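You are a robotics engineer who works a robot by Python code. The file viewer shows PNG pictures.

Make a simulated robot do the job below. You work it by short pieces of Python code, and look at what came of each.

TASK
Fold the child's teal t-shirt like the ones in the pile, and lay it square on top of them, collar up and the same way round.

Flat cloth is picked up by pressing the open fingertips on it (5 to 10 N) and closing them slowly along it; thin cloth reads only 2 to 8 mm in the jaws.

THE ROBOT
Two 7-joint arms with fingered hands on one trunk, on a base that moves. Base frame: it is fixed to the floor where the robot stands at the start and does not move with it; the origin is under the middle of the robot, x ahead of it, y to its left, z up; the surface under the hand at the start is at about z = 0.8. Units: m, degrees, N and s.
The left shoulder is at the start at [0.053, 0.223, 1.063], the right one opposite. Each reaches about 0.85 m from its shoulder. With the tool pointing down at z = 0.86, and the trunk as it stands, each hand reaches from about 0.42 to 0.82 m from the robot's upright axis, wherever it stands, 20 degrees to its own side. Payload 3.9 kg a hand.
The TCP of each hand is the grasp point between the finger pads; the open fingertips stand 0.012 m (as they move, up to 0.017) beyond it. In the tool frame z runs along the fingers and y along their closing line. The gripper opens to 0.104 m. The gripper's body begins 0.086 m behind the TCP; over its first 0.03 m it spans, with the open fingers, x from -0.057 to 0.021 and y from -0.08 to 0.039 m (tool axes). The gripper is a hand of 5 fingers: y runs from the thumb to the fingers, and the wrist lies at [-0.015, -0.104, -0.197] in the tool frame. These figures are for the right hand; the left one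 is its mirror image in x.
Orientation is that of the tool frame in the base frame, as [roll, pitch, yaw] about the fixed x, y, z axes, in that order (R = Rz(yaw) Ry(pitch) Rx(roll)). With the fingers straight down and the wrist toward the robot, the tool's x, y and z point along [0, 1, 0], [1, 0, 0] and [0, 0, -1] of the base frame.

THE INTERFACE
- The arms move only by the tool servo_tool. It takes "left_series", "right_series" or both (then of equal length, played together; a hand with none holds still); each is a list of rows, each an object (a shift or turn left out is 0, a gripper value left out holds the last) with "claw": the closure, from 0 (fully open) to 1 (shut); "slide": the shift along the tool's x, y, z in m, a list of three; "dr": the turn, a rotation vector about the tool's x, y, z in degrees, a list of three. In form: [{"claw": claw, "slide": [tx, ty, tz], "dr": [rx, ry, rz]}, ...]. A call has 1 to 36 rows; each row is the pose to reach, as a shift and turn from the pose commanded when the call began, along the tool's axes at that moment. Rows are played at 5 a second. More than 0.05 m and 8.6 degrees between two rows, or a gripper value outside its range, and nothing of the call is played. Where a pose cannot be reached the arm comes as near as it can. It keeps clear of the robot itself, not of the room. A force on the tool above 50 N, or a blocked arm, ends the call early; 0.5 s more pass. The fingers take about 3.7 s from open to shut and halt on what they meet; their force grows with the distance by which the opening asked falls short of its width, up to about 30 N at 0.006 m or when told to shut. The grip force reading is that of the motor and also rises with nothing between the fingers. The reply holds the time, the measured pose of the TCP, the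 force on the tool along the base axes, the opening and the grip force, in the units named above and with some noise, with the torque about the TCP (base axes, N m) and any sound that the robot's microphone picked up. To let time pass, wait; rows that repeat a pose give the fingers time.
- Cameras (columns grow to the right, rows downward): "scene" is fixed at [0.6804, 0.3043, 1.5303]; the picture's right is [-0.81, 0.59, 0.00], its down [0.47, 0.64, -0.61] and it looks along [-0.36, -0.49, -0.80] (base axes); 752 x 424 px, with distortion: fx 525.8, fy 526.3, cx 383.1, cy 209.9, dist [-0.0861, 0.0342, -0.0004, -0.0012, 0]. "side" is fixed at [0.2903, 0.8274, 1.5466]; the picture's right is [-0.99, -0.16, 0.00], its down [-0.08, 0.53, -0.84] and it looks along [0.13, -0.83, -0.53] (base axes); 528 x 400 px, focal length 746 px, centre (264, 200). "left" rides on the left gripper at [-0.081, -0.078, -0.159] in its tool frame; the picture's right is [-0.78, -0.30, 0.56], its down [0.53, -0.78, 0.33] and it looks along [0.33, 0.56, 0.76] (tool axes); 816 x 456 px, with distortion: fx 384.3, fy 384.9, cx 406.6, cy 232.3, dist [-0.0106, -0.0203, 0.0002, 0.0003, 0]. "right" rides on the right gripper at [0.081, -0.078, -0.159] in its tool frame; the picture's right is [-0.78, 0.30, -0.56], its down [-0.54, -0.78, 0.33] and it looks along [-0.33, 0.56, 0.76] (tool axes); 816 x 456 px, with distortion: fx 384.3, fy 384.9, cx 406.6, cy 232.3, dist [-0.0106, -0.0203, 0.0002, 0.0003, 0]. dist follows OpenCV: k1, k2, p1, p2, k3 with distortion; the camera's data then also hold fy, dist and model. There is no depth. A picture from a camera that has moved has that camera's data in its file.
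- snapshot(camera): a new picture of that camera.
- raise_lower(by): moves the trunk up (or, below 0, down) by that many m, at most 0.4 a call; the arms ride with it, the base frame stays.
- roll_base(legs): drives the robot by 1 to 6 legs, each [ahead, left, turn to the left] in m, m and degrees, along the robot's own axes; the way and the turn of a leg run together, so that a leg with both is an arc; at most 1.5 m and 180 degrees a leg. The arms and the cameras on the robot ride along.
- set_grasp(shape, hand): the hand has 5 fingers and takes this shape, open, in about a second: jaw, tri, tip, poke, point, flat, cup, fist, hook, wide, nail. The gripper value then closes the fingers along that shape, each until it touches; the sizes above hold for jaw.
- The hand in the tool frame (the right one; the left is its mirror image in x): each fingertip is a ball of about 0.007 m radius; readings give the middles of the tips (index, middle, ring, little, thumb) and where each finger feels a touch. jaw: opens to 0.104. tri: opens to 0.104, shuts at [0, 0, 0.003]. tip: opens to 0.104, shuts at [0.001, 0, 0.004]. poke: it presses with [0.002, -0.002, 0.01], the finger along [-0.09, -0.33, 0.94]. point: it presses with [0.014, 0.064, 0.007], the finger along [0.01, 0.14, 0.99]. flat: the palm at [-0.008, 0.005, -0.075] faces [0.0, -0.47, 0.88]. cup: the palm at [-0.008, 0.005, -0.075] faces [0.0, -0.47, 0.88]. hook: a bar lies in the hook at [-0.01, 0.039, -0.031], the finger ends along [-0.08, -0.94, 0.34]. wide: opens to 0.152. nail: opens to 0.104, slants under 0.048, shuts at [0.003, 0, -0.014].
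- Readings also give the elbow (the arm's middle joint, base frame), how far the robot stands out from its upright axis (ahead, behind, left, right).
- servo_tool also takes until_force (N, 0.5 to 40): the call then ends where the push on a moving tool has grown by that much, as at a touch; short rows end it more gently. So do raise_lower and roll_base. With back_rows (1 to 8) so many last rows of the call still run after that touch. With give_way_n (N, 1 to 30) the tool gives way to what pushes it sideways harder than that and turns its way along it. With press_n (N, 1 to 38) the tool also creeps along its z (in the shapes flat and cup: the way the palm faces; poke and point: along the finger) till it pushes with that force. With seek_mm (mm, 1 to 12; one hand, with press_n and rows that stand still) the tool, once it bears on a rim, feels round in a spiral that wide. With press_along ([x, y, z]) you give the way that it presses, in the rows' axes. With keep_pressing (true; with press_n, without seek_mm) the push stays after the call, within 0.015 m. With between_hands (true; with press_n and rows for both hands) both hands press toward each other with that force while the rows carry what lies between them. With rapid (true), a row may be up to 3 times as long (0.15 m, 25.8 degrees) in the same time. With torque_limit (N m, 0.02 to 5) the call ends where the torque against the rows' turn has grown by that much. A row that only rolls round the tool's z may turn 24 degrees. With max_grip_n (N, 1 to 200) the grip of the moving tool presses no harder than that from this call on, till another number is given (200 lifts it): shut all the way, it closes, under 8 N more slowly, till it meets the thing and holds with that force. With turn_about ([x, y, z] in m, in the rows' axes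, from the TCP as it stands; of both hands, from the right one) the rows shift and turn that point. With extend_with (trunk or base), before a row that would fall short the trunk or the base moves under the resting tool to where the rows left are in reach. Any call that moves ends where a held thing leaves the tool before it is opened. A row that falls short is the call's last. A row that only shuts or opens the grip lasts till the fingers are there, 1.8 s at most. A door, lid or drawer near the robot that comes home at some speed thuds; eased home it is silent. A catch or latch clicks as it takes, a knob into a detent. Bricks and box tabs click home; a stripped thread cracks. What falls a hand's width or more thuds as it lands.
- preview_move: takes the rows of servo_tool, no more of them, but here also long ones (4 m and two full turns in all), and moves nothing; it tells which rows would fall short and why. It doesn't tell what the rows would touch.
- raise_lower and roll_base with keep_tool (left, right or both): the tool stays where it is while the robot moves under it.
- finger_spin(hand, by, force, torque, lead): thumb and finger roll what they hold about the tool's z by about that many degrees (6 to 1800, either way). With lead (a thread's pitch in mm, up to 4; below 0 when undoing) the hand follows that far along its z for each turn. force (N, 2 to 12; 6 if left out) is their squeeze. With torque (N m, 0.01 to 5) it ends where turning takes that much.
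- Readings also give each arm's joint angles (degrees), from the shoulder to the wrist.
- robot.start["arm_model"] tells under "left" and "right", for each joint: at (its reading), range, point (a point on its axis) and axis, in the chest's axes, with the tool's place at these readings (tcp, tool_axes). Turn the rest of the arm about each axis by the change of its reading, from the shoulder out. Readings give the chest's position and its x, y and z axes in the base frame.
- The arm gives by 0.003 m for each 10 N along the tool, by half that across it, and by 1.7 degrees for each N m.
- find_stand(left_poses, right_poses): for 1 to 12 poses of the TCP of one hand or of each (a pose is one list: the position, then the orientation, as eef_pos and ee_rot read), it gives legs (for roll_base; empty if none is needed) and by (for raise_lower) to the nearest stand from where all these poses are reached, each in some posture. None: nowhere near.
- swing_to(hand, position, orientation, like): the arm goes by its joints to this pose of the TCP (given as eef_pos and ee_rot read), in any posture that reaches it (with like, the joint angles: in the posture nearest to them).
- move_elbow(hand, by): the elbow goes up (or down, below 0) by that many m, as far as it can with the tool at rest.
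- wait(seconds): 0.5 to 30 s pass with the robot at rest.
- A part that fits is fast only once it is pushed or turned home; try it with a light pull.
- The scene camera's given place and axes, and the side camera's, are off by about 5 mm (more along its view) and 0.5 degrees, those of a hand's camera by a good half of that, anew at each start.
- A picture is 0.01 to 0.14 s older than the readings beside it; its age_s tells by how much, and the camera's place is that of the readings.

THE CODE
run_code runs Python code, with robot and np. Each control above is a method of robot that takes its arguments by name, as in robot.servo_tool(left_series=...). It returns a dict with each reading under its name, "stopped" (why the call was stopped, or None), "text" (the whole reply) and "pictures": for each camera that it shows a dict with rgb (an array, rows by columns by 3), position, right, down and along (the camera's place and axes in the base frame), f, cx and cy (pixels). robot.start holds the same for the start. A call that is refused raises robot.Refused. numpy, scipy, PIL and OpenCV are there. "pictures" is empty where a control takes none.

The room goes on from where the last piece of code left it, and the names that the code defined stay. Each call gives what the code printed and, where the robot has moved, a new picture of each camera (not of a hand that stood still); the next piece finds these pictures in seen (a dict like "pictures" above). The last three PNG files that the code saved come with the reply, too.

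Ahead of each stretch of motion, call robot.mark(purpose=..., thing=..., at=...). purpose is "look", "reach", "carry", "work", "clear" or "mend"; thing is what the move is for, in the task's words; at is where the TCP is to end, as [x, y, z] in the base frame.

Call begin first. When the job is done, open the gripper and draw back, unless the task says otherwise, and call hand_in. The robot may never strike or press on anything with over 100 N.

Request:
begin()

```text
The code runs in /workdir/runs/start0.
time: 0.0
left_eef_pos: [0.5051, 0.1746, 1.0698]
left_ee_rot: [-179.9, 0.0, 90.0]
left_ft_force: [0.0, 0.0, 0.0]
left_torque: [0.0, 0.0, 0.0]
left_gripper_width: 0.1038
left_gripper_force: 0.1
left_shape: jaw
left_fingertips: [[-0.0058, 0.058, 0.0029], [0.0105, 0.0593, 0.0043], [0.0282, 0.0605, -0.0002], [0.0425, 0.0572, -0.0185], [0.0004, -0.0593, 0.0024]]
left_joint angles: [115.1, 44.7, -71.5, 108.0, 77.2, -97.8, 60.1]
left_elbow: [0.288, 0.44, 1.139]
right_eef_pos: [0.4682, -0.2225, 1.0424]
right_ee_rot: [-179.9, -0.1, 89.9]
right_ft_force: [0.0, 0.0, 0.0]
right_torque: [0.0, 0.0, 0.0]
right_gripper_width: 0.1038
right_gripper_force: 0.1
right_shape: jaw
right_fingertips: [[0.0057, 0.0581, 0.0033], [-0.0112, 0.0586, 0.0038], [-0.0283, 0.0586, 0.0001], [-0.0426, 0.0569, -0.019], [0.0005, -0.059, 0.0025]]
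right_joint angles: [110.5, 56.2, -67.8, 118.6, -101.7, 97.2, -120.9]
right_elbow: [0.245, -0.485, 1.111]
trunk travel left (down, up): [-0.186, 0.206]
robot x, y, heading: [-0.0005, -0.0033, 0.1]
stands out: [0.58, 0.42, 0.51, 0.56]
chest position: [0.0156, -0.0003, 1.0682]
chest axes: [[0.9883, 0.0001, -0.1526], [0.0, 1.0, 0.0003], [0.1526, -0.0003, 0.9883]]
at 0 s; pictures: scene, right, left, side
```

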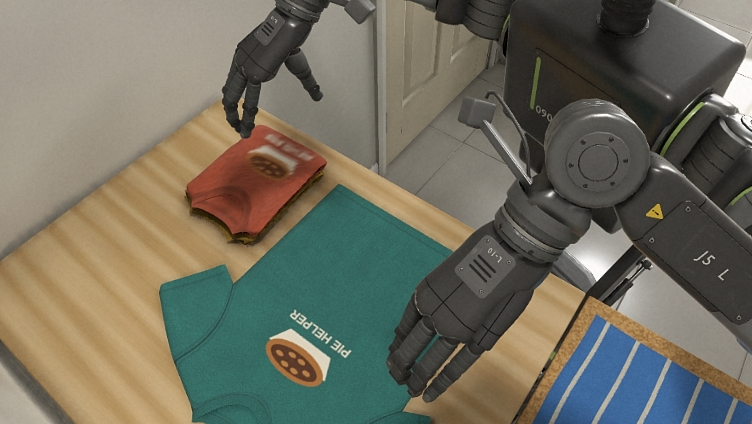

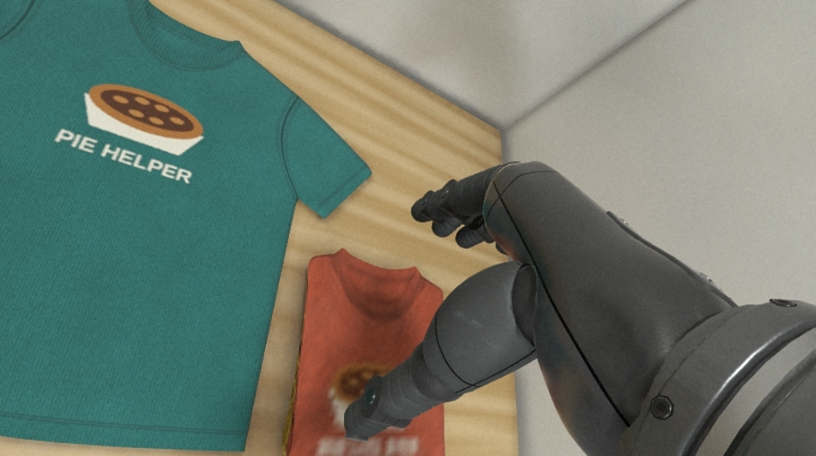

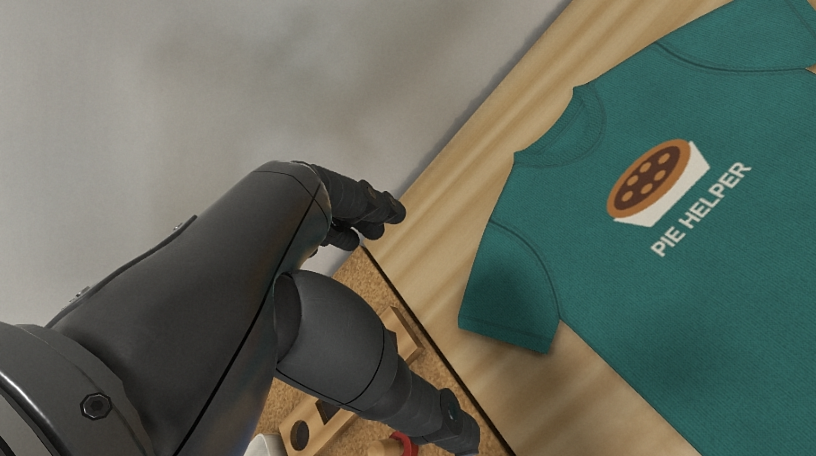

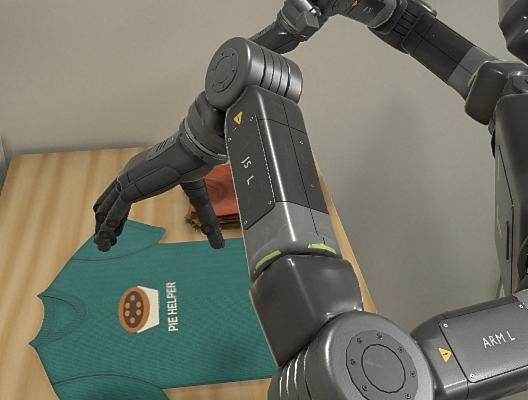

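```python
import numpy as np, cv2, json
from PIL import Image
print(robot.start.keys())
P0=robot.start['pictures']
for k,v in P0.items():
    print(k,{a:(b if a!='rgb' else b.shape) for a,b in v.items()})
print(robot.start['arm_model'])
import os; print(os.listdir('.'))
```

```text
dict_keys(['stopped', 'text', 'time', 'left_eef_pos', 'left_ee_rot', 'left_ft_force', 'left_torque', 'left_gripper_width', 'left_gripper_force', 'left_shape', 'left_fingertips', 'left_joint angles', 'left_elbow', 'right_eef_pos', 'right_ee_rot', 'right_ft_force', 'right_torque', 'right_gripper_width', 'right_gripper_force', 'right_shape', 'right_fingertips', 'right_joint angles', 'right_elbow', 'trunk travel left (down, up)', 'robot x, y, heading', 'stands out', 'chest position', 'chest axes', 'pictures', 'arm_model'])
scene {'position': array([0.6804, 0.3043, 1.5303]), 'right': array([-0.8065,  0.5913,  0.    ]), 'down': array([ 0.4703,  0.6414, -0.6062]), 'along': array([-0.3584, -0.4889, -0.7953]), 'f': 525.8, 'cx': 383.1, 'cy': 209.9, 'fy': 526.3, 'dist': array([-0.0861,  0.0342, -0.0004, -0.0012,  0.    ]), 'model': 'radial', 'age_s': 0.038, 'rgb': (424, 752, 3)}
right {'position': array([ 0.3902, -0.1417,  1.202 ]), 'right': array([ 0.2945, -0.7766,  0.5568]), 'down': array([-0.7775, -0.5336, -0.3329]), 'along': array([ 0.5557, -0.3348, -0.761 ]), 'f': 384.3, 'cx': 406.6, 'cy': 232.3, 'fy': 384.9, 'dist': array([-0.0106, -0.0203,  0.0002,  0.0003,  0.    ]), 'model': 'radial', 'age_s': 0.03, 'rgb': (456, 816, 3)}
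left {'position': array([0.4274, 0.0938, 1.2288]), 'right': array([-0.2954, -0.7769, -0.556 ]), 'down': array([-0.7768,  0.5342, -0.3338]), 'along': array([ 0.5563,  0.3333, -0.7612]), 'f': 384.3, 'cx': 406.6, 'cy': 232.3, 'fy': 384.9, 'dist': array([-0.0106, -0.0203,  0.0002,  0.0003,  0.    ]), 'model': 'radial', 'age_s': 0.051, 'rgb': (456, 816, 3)}
side {'position': array([0.2903, 0.8274, 1.5466]), 'right': array([-0.9877, -0.1563,  0.    ]), 'down': array([-0.0836,  0.5282, -0.845 ]), 'along': array([ 0.1321, -0.8346, -0.5347]), 'f': 746.4, 'cx': 264.0, 'cy': 200.0, 'age_s': 0.02, 'rgb': (400, 528, 3)}
{'left': {'at': [115.13, 44.73, -71.55, 107.97, 77.24, -97.81, 60.06], 'range': [[-66.0, 170.0], [-23.0, 147.0], [-147.0, 147.0], [2.0, 144.0], [-164.0, 164.0], [-115.0, 115.0], [-172.0, 172.0]], 'point': [[0.0381, 0.1538, 0.0004], [0.0381, 0.2233, 0.0004], [0.1013, 0.2925, 0.0301], [0.258, 0.4404, 0.1109], [0.2971, 0.3666, 0.1638], [0.348, 0.1902, 0.2562], [0.3875, 0.1902, 0.2179]], 'axis': [[0.0, -1.0, 0.0003], [-0.4263, 0.0003, 0.9046], [-0.6427, -0.7038, -0.3027], [0.6059, -0.2251, -0.7631], [-0.2477, 0.8581, -0.4498], [-0.6036, -0.4998, -0.6212], [-0.7171, -0.0002, 0.6969]], 'slides': [False, False, False, False, False, False, False], 'tcp': [0.4815, 0.1752, 0.0773], 'tool_axes': [[-0.0007, 1.0, -0.0005], [0.9882, 0.0007, 0.1533], [0.1533, -0.0003, -0.9882]]}, 'right': {'at': [110.48, 56.17, -67.8, 118.62, -101.71, 97.21, -120.9], 'range': [[-66.0, 170.0], [-23.0, 147.0], [-147.0, 147.0], [2.0, 144.0], [-164.0, 164.0], [-115.0, 115.0], [-172.0, 172.0]], 'point': [[0.0381, -0.1533, 0.0005], [0.0381, -0.2228, 0.0005], [0.0893, -0.3044, 0.0197], [0.2206, -0.4846, 0.0771], [0.2611, -0.4119, 0.1305], [0.3158, -0.237, 0.2238], [0.3552, -0.237, 0.1854]], 'axis': [[0.0,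 -1.0, 0.0003], [0.3514, -0.0003, -0.9362], [0.5212, -0.8307, 0.1959], [-0.6192, -0.2101, 0.7566], [0.266, 0.8505, 0.4538], [-0.5978, 0.5148, -0.6145], [0.7169, 0.0002, -0.6972]], 'slides': [False, False, False, False, False, False, False], 'tcp': [0.4492, -0.2219, 0.0448], 'tool_axes': [[0.0008, 1.0, 0.0012], [0.9882, -0.001, 0.1529], [0.1529, 0.0011, -0.9882]]}}
['now.json', '.link', '.new', '.mark', '.shown', 'printed.txt', 'pics']
at 0 s; pictures: none, as the robot has not moved
```

```python
from scipy.spatial.transform import Rotation as Rot
def proj(c,P):
    P=np.asarray(P,float); d=P-c['position']
    x=d@c['right']; y=d@c['down']; z=d@c['along']
    x=x/z; y=y/z
    if 'dist' in c:
        k1,k2,p1,p2,k3=c['dist']; r2=x*x+y*y
        s=1+k1*r2+k2*r2*r2+k3*r2**3
        x,y=x*s+2*p1*x*y+p2*(r2+2*x*x), y*s+p1*(r2+2*y*y)+2*p2*x*y
        bad=(r2>2.2)
    else: bad=np.zeros(np.shape(x),bool)
    u=c['cx']+c['f']*x; v=c['cy']+c.get('fy',c['f'])*y
    u=np.where((z<=0)|bad,-1e4,u)
    return np.stack([u,v],-1)
def ray(c,u,v):
    K=np.array([[c['f'],0,c['cx']],[0,c.get('fy',c['f']),c['cy']],[0,0,1]])
    x,y=cv2.undistortPoints(np.array([[[u,v]]],float),K,np.array(c.get('dist',np.zeros(5)),float))[0,0]
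    d=c['along']+x*c['right']+y*c['down']; return d/np.linalg.norm(d)
def onz(c,u,v,z):
    d=ray(c,u,v); return c['position']+d*(z-c['position'][2])/d[2]
def tri(*obs):
    A=np.zeros((3,3));b=np.zeros(3)
    for c,u,v in obs:
        d=ray(c,u,v);M=np.eye(3)-np.outer(d,d);A+=M;b+=M@c['position']
    p=np.linalg.solve(A,b)
    return p,[round(float(np.linalg.norm(np.cross(p-c['position'],ray(c,u,v)))),4) for c,u,v in obs]
def top(c,z=0.8,xr=(0.2,0.9),yr=(-0.5,0.45),s=1000,grid=0.05):
    xs=xr[1]-np.arange(int((xr[1]-xr[0])*s))/s; ys=yr[1]-np.arange(int((yr[1]-yr[0])*s))/s
    Y,X=np.meshgrid(ys,xs); uv=proj(c,np.stack([X,Y,np.full_like(X,z)],-1)).astype(np.float32)
    im=cv2.remap(c['rgb'],uv[...,0],uv[...,1],cv2.INTER_CUBIC)
    if grid:
        ov=im.copy()
        for x in np.arange(np.ceil(xr[0]/grid)*grid,xr[1],grid):
            r=int(round((xr[1]-x)*s)); cv2.line(ov,(0,r),(im.shape[1],r),(255,255,255),1)
        for y in np.arange(np.ceil(yr[0]/grid)*grid,yr[1],grid):
            r=int(round((yr[1]-y)*s)); cv2.line(ov,(r,0),(r,im.shape[0]),(255,255,255),1)
        im=cv2.addWeighted(im,0.72,ov,0.28,0)
        for x in np.arange(np.ceil(xr[0]/grid)*grid,xr[1],grid):
            cv2.putText(im,'%.2f'%x,(2,int((xr[1]-x)*s)-2),0,0.4,(255,255,0),1)
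        for y in np.arange(np.ceil(yr[0]/grid)*grid,yr[1],grid):
            cv2.putText(im,'%.2f'%y,(int((yr[1]-y)*s)-14,12),0,0.4,(255,255,0),1)
    return im
def save(im,n): Image.fromarray(im).save(n)
def crop(c,u0,v0,u1,v1,k=4):
    return cv2.resize(c['rgb'][v0:v1,u0:u1],None,fx=k,fy=k,interpolation=cv2.INTER_CUBIC)
save(top(P0['scene']),'a.png');save(top(P0['right']),'b.png');save(top(P0['left']),'c.png')
S=P0['scene'];Rr=P0['right'];L=P0['left'];D=P0['side']
print(tri((S,338,184),(Rr,246,451)))
print(tri((S,160,286),(Rr,372,174)))
print(tri((S,225,264),(Rr,322,219),(D,160,243)))
print(tri((Rr,241,41),(L,574,87),(D,37,295)))
```

```text
(array([ 0.38254745, -0.24689607,  0.79486679]), [0.0032, 0.0032])
(array([ 0.73002587, -0.2364004 ,  0.79889208]), [0.0033, 0.0033])
(array([ 0.63306014, -0.20923694,  0.78543918]), [0.0115, 0.0041, 0.0112])
(array([ 0.78217376, -0.0104763 ,  0.79887911]), [0.0019, 0.0017, 0.0008])
at 0 s; pictures: a.png, b.png, c.png
```

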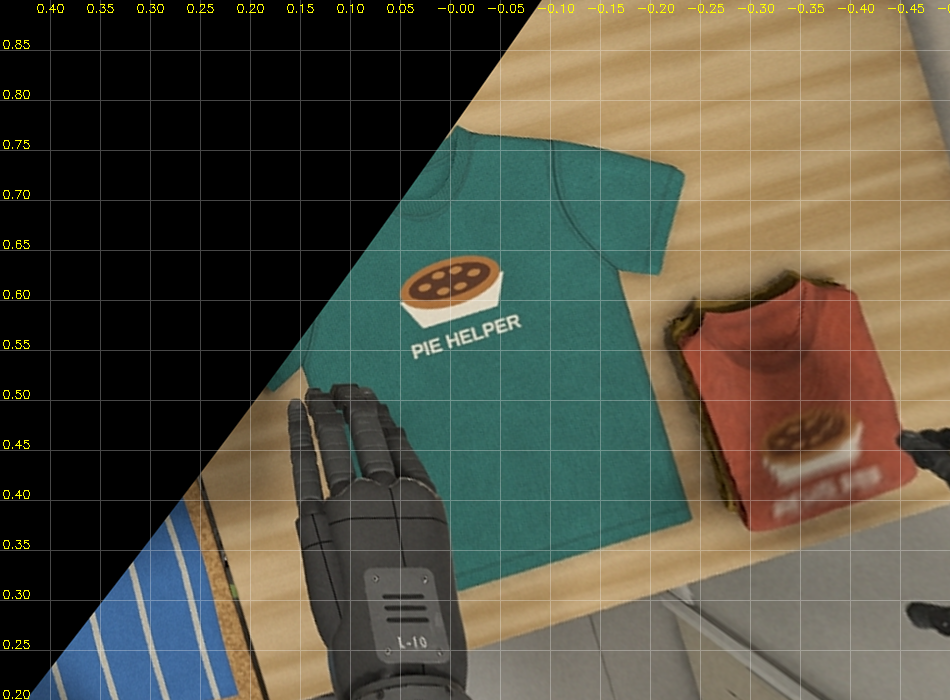

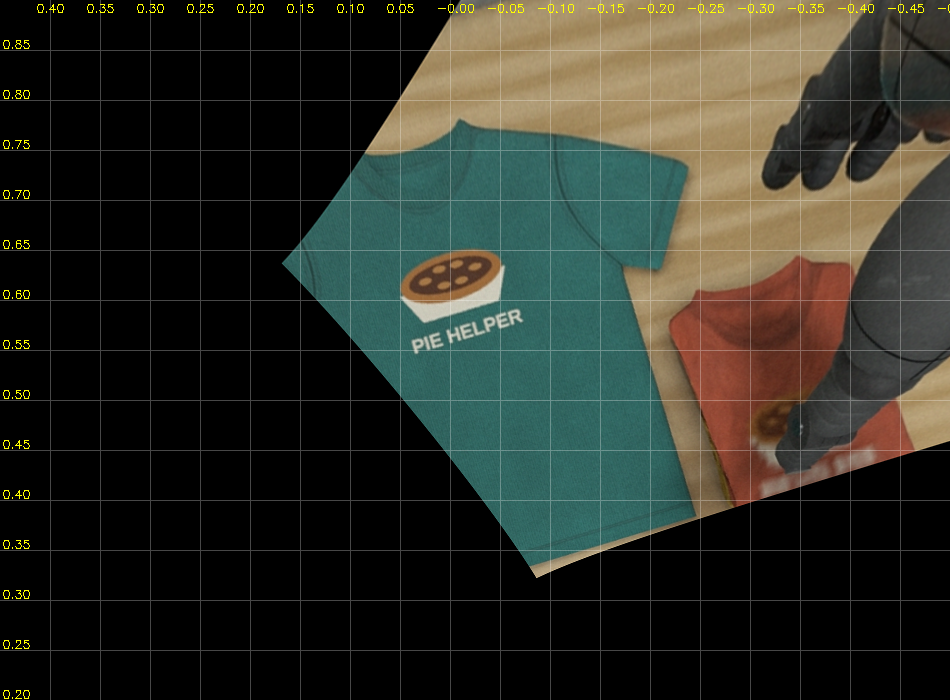

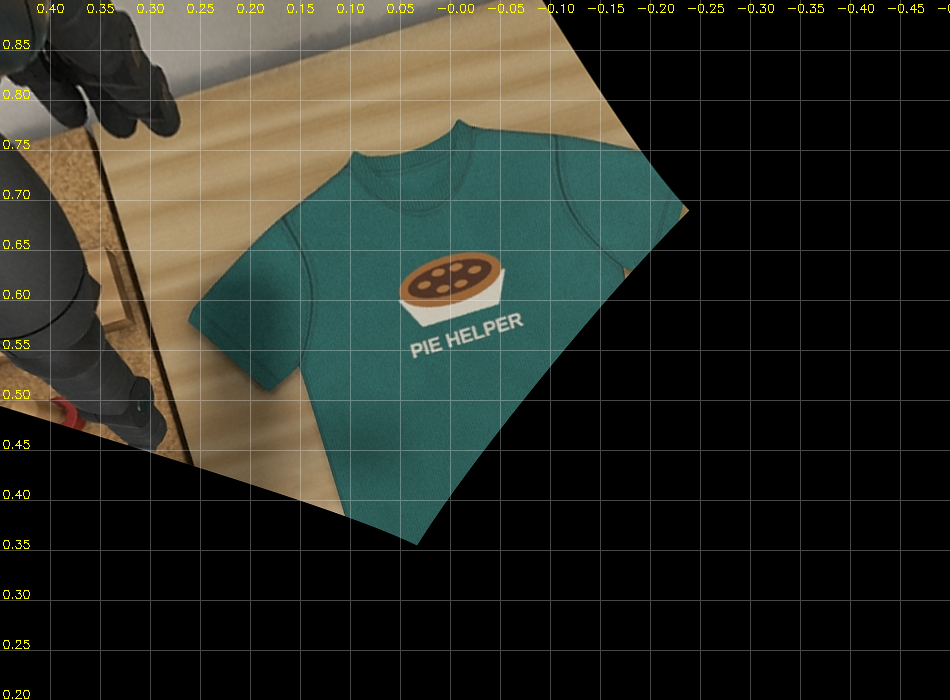

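```python
save(crop(S,170,110,345,260,6),'a.png');save(crop(Rr,260,230,480,456,4),'b.png')
save(np.hstack([crop(D,150,150,270,270,6),crop(L,490,60,640,180,6)]),'c.png')
```

```text
at 0 s; pictures: a.png, b.png, c.png
```

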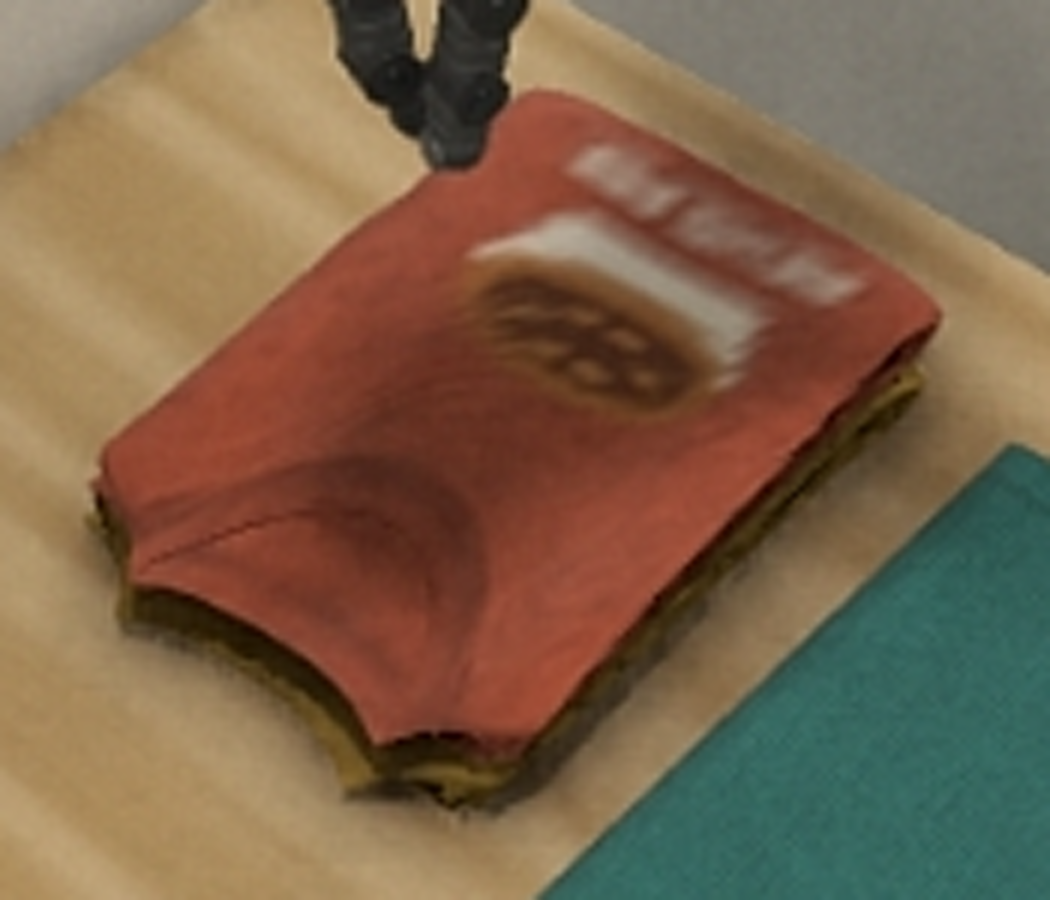

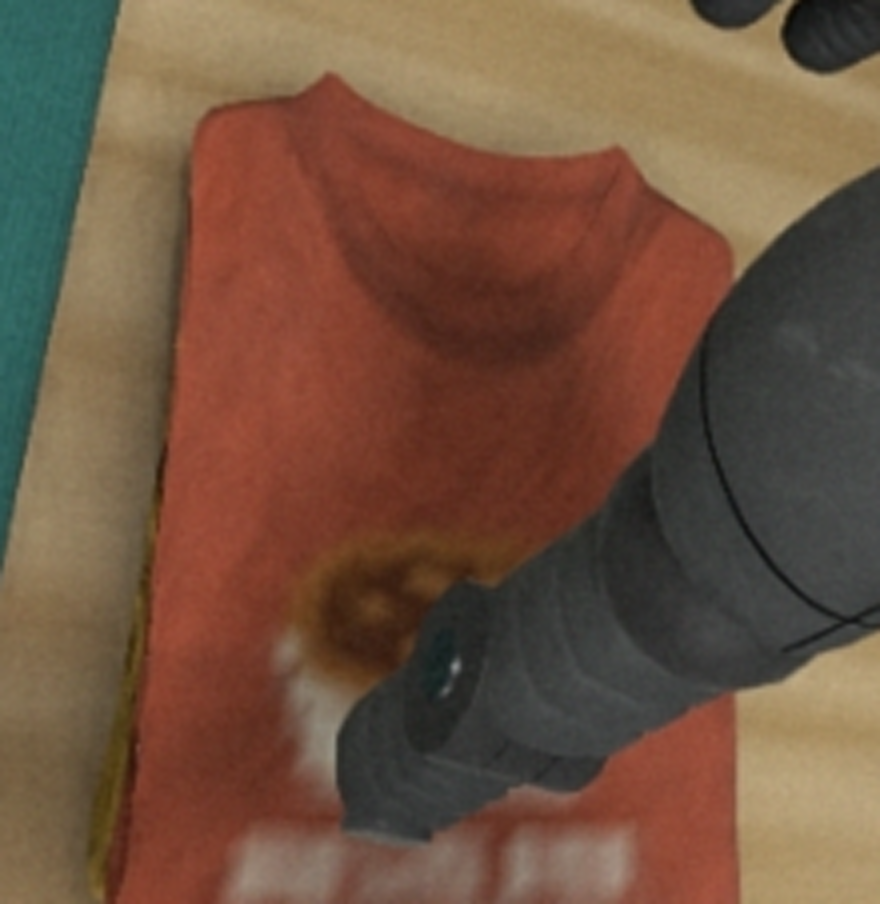

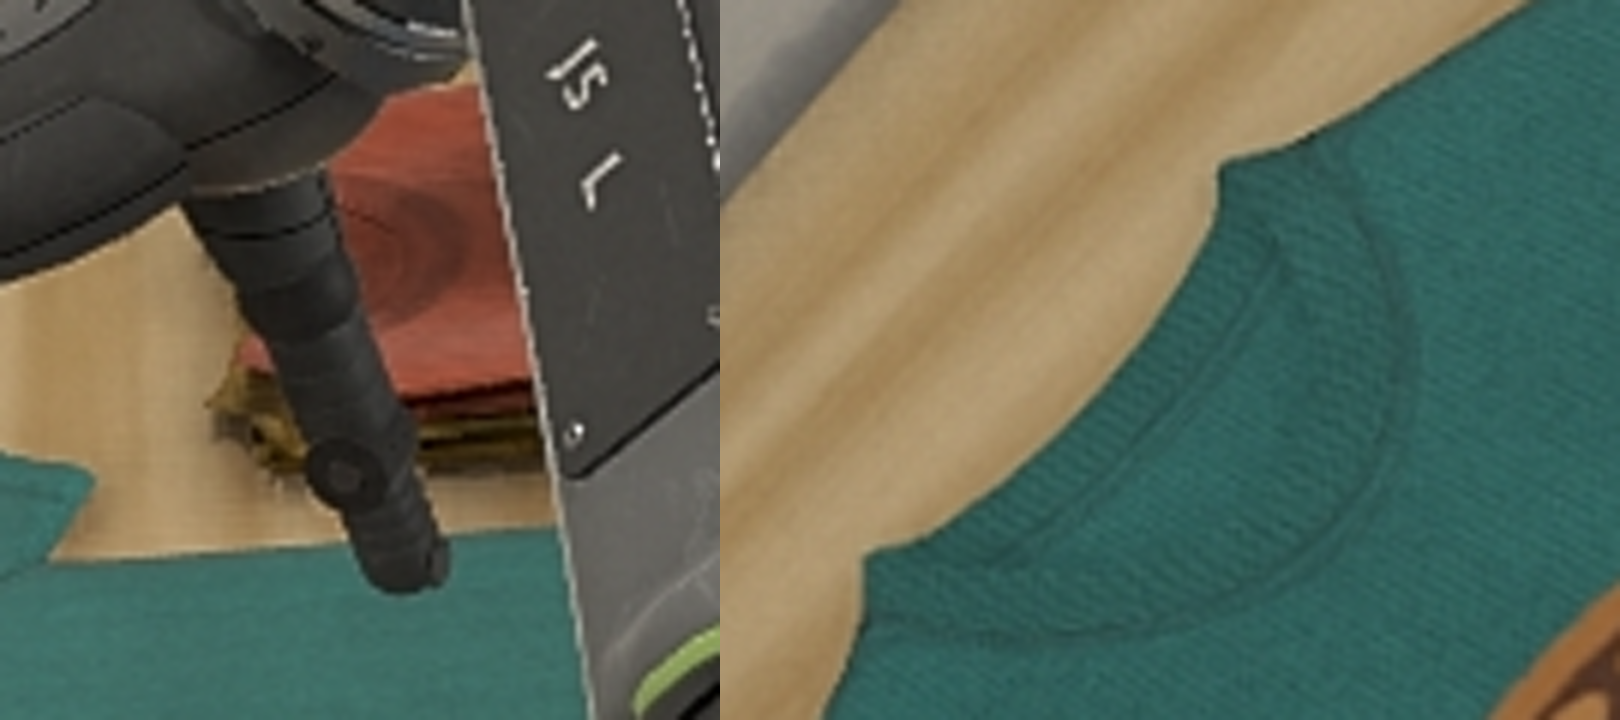

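```python
def avg(cam,n=6):
    a=[robot.snapshot(camera=cam)['pictures'][cam] for i in range(n)]
    c=dict(a[-1]); c['rgb']=np.mean([x['rgb'] for x in a],0).round().astype(np.uint8); return c
S=avg('scene');Rr=avg('right');L=avg('left');D=avg('side')
def en(im,g=1.6): return np.clip(im.astype(float)*g,0,255).astype(np.uint8)
save(np.vstack([en(np.hstack([crop(S,150,334,300,424,5),crop(D,10,280,160,370,5)])),en(np.hstack([crop(Rr,110,0,260,90,5),crop(Rr,120,366,270,456,5)]))]),'a.png')
save(np.hstack([top(S,0.835,(0.33,0.68),(-0.48,-0.18),2000),top(Rr,0.835,(0.33,0.68),(-0.48,-0.18),2000)]),'b.png')
save(cv2.resize(S['rgb'],None,fx=2,fy=2,interpolation=cv2.INTER_CUBIC),'c.png')
print('pile collar L',tri((S,170+375/6,110+742/6),(Rr,260+330/4,230+72/4)))
print('pile collar R',tri((S,170+133/6,110+582/6),(Rr,260+620/4,230+148/4)))
print('pile sh L',tri((S,170+520/6,110+752/6),(Rr,260+200/4,230+115/4)))
print('pile sh R',tri((S,170+103/6,110+452/6),(Rr,260+728/4,230+245/4)))
for p in [(381,175),(497,72),(400,155)]: print(onz(S,*p,0))
```

```text
pile collar L (array([ 0.59256492, -0.23701038,  0.82778076]), [0.0031, 0.0031])
pile collar R (array([ 0.62376874, -0.32994774,  0.82756057]), [0.0039, 0.0039])
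pile sh L (array([ 0.56181142, -0.21095019,  0.82668813]), [0.0029, 0.0029])
pile sh R (array([ 0.61154721, -0.37337858,  0.83470622]), [0.0036, 0.0036])
[-1.02650846e-01 -7.77531801e-01  2.22044605e-16]
[-0.90905767 -0.97114941  0.        ]
[-0.22578825 -0.81799423  0.        ]
at 0 s; pictures: a.png, b.png, c.png
```

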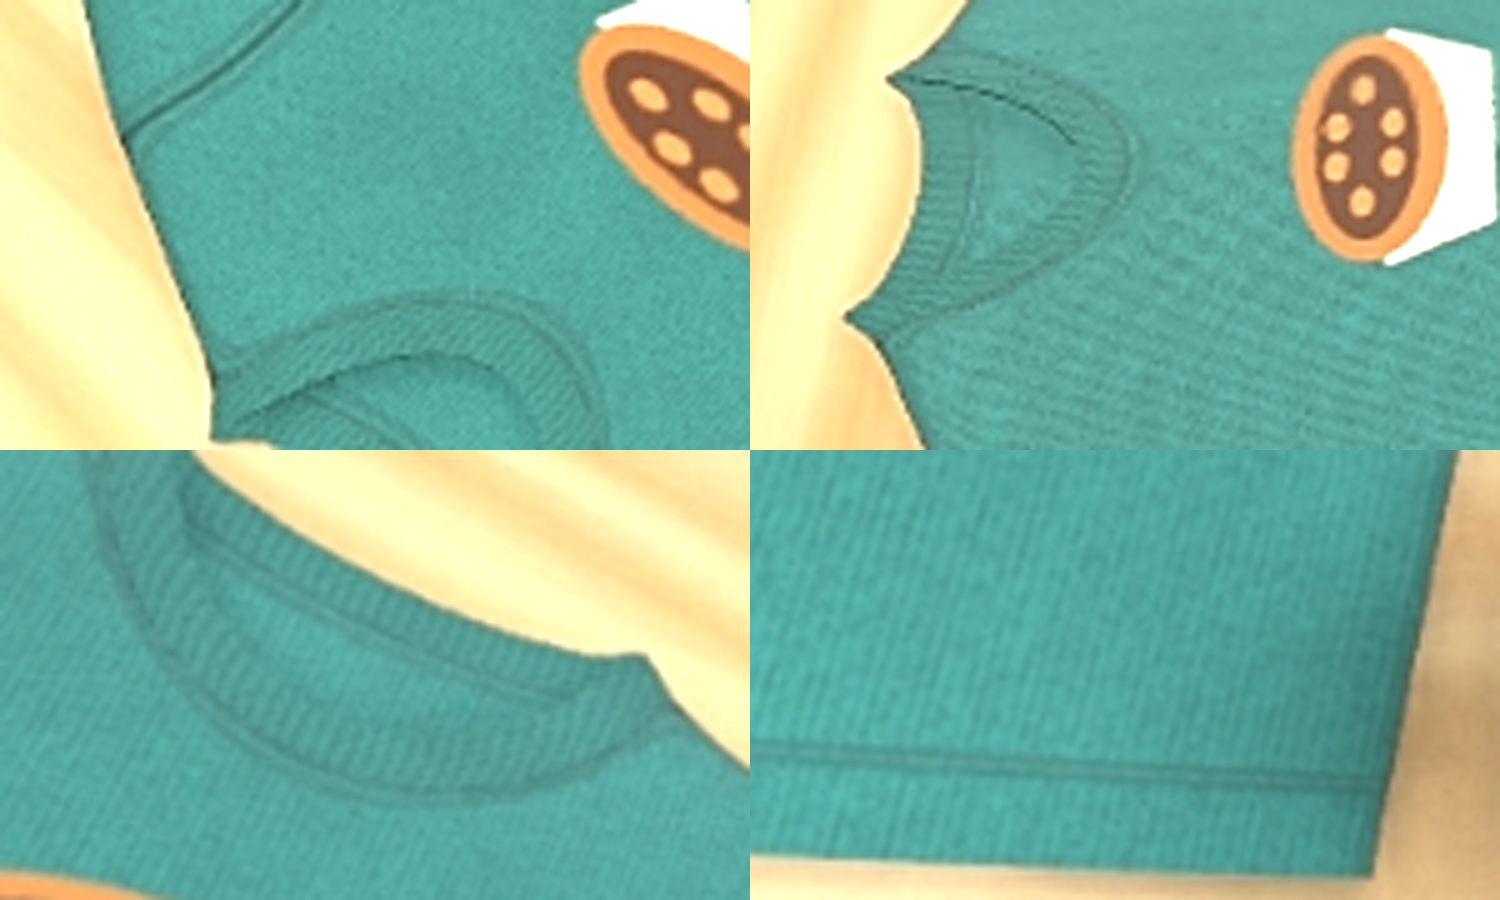

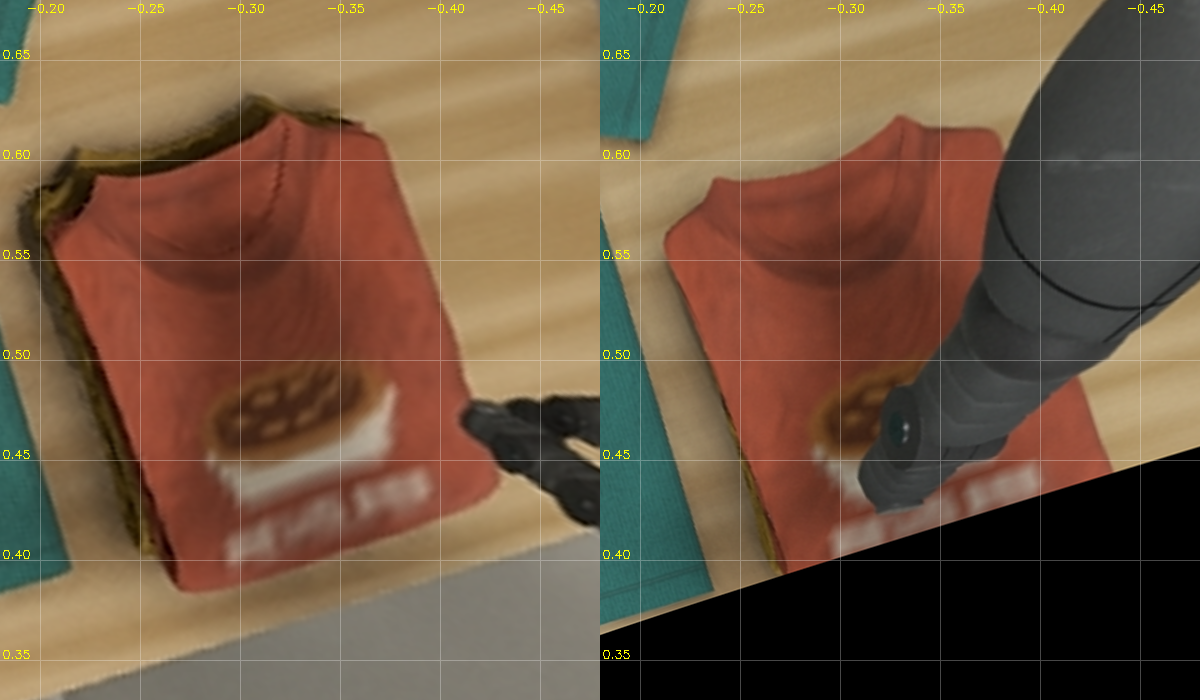

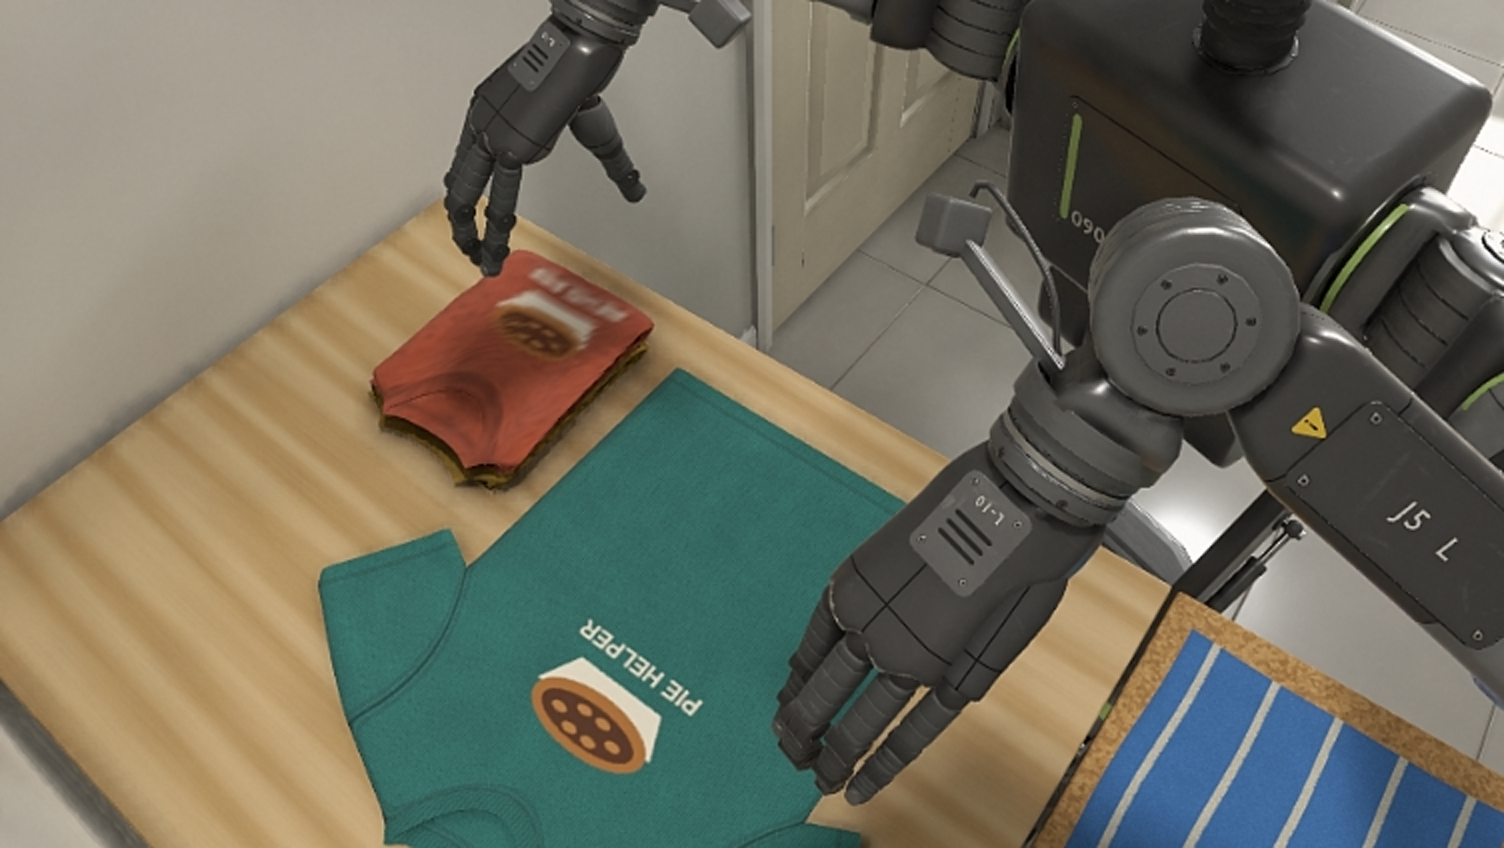

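```python
TH=np.radians(17.0); U=np.array([np.cos(TH),np.sin(TH),0]); V=np.array([-np.sin(TH),np.cos(TH),0]); Z=np.array([0,0,1.])
def W(u,v,z): return u*U+v*V+z*Z
def T(p): p=np.asarray(p); return np.array([p@U,p@V,p[2]]).round(4)
def topT(c,z=0.8,ur=(0.2,0.85),vr=(-0.72,0.18),s=1200,grid=0.05,g=1.0):
    us=ur[1]-np.arange(int((ur[1]-ur[0])*s))/s; vs=vr[1]-np.arange(int((vr[1]-vr[0])*s))/s
    Vv,Uu=np.meshgrid(vs,us); P=Uu[...,None]*U+Vv[...,None]*V+z*Z
    uv=proj(c,P).astype(np.float32); im=en(cv2.remap(c['rgb'],uv[...,0],uv[...,1],cv2.INTER_CUBIC),g)
    if grid:
        ov=im.copy()
        for x in np.arange(np.ceil(ur[0]/grid)*grid,ur[1],grid):
            r=int(round((ur[1]-x)*s)); cv2.line(ov,(0,r),(im.shape[1],r),(255,255,255),1)
        for y in np.arange(np.ceil(vr[0]/grid)*grid,vr[1],grid):
            r=int(round((vr[1]-y)*s)); cv2.line(ov,(r,0),(r,im.shape[0]),(255,255,255),1)
        im=cv2.addWeighted(im,0.75,ov,0.25,0)
        for x in np.arange(np.ceil(ur[0]/grid)*grid,ur[1],grid): cv2.putText(im,'%.2f'%x,(2,int((ur[1]-x)*s)-2),0,0.4,(255,255,0),1)
        for y in np.arange(np.ceil(vr[0]/grid)*grid,vr[1],grid): cv2.putText(im,'%.2f'%y,(int((vr[1]-y)*s)-18,12),0,0.4,(255,255,0),1)
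    return im
a=topT(S,0.799);b=topT(L,0.799);c=topT(Rr,0.799);d=topT(D,0.799)
save(a,'a.png');m=b.copy();m[:,430:]=c[:,430:];save(m,'b.png');save(d,'c.png')
def RT(yaw=0,tu=0,tv=0):
    # yaw: tool y from +u toward +v ; tu: wrist leans toward -u ; tv: wrist leans toward +v
    R0=np.stack([V,U,-Z],1)
    return Rot.from_rotvec(-U*np.radians(tv)).as_matrix()@Rot.from_rotvec(-V*np.radians(tu)).as_matrix()@Rot.from_rotvec(Z*np.radians(yaw)).as_matrix()@R0
def eul(R): return Rot.from_matrix(R).as_euler('xyz',degrees=True)
def pose6(p,R): return [float(x) for x in list(p)+list(eul(R))]
lp=[pose6(W(0.69,v,z),RT(-90)) for v in(-0.093,-0.27) for z in (0.81,0.99)]
rp=[pose6(W(0.32,v,z),RT(90)) for v in(-0.093,-0.27) for z in (0.81,0.99)]
print(robot.find_stand(left_poses=lp,right_poses=rp)['text'])
st=robot.start
def cur(h,r): return np.array(r[h+'_eef_pos']),Rot.from_euler('xyz',r[h+'_ee_rot'],degrees=True).as_matrix()
def row(p0,R0,p,R,claw=None):
    d={'slide':[float(x) for x in R0.T@(p-p0)],'dr':[float(x) for x in Rot.from_matrix(R0.T@R).as_rotvec(degrees=True)]}
    if claw is not None: d['claw']=float(claw)
    return d
r=robot.preview_move(left_series=[row(*cur('left',st),W(0.69,v,z),RT(-90)) for v,z in((-0.093,0.81),(-0.27,0.99),(-0.27,0.81))],right_series=[row(*cur('right',st),W(0.32,v,z),RT(90)) for v,z in((-0.093,0.81),(-0.27,0.99),(-0.27,0.81))])
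print(r)
```

```text
legs: [[0.225, -0.225, 0.0]]
by: 0.1
{'stopped': None, 'text': 'left hand would fall short: row 2, 3 (row 2: joint 4 at its end (1 is at the shoulder); short by 0.18 m and 0.0 degrees; the last pose is in reach with the trunk moved by -0.15 m; with extend_with the robot looks for a place from which the rows are in reach)\nright hand would fall short: row 1, 2, 3 (row 1: joint 7 at its end (1 is at the shoulder); short by 0.115 m and 35.0 degrees; another posture of the arm reaches the last pose; with extend_with the robot looks for a place from which the rows are in reach)\nleft fingertips at the last pose, as now bent (base frame): [[0.75, -0.113, 0.808], [0.766, -0.109, 0.808], [0.783, -0.105, 0.812], [0.796, -0.098, 0.831], [0.721, 0.0, 0.809]]\nright fingertips at the last pose, as now bent (base frame): [[0.361, -0.111, 0.808], [0.377, -0.105, 0.807], [0.394, -0.1, 0.811], [0.409, -0.097, 0.83], [0.401, -0.221, 0.809]]', 'left hand would fall short': 'row 2, 3 (row 2: joint 4 at its end (1 is at the shoulder); short by 0.18 m and 0.0 degrees; the last pose is in reach with the trunk moved by -0.15 m; with extend_with the robot looks for a place from which the rows are in reach)', 'right hand would fall short': 'row 1, 2, 3 (row 1: joint 7 at its end (1 is at the shoulder); short by 0.115 m and 35.0 degrees; another posture of the arm reaches the last pose; with extend_with the robot looks for a place from which the rows are in reach)', 'left fingertips at the last pose, as now bent (base frame)': [[0.75, -0.113, 0.808], [0.766, -0.109, 0.808], [0.783, -0.105, 0.812], [0.796, -0.098, 0.831], [0.721, 0.0, 0.809]], 'right fingertips at the last pose, as now bent (base frame)': [[0.361, -0.111, 0.808], [0.377, -0.105, 0.807], [0.394, -0.1, 0.811],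 [0.409, -0.097, 0.83], [0.401, -0.221, 0.809]], 'pictures': {}}
at 0 s; pictures: scene, side, a.png, b.png, c.png
```

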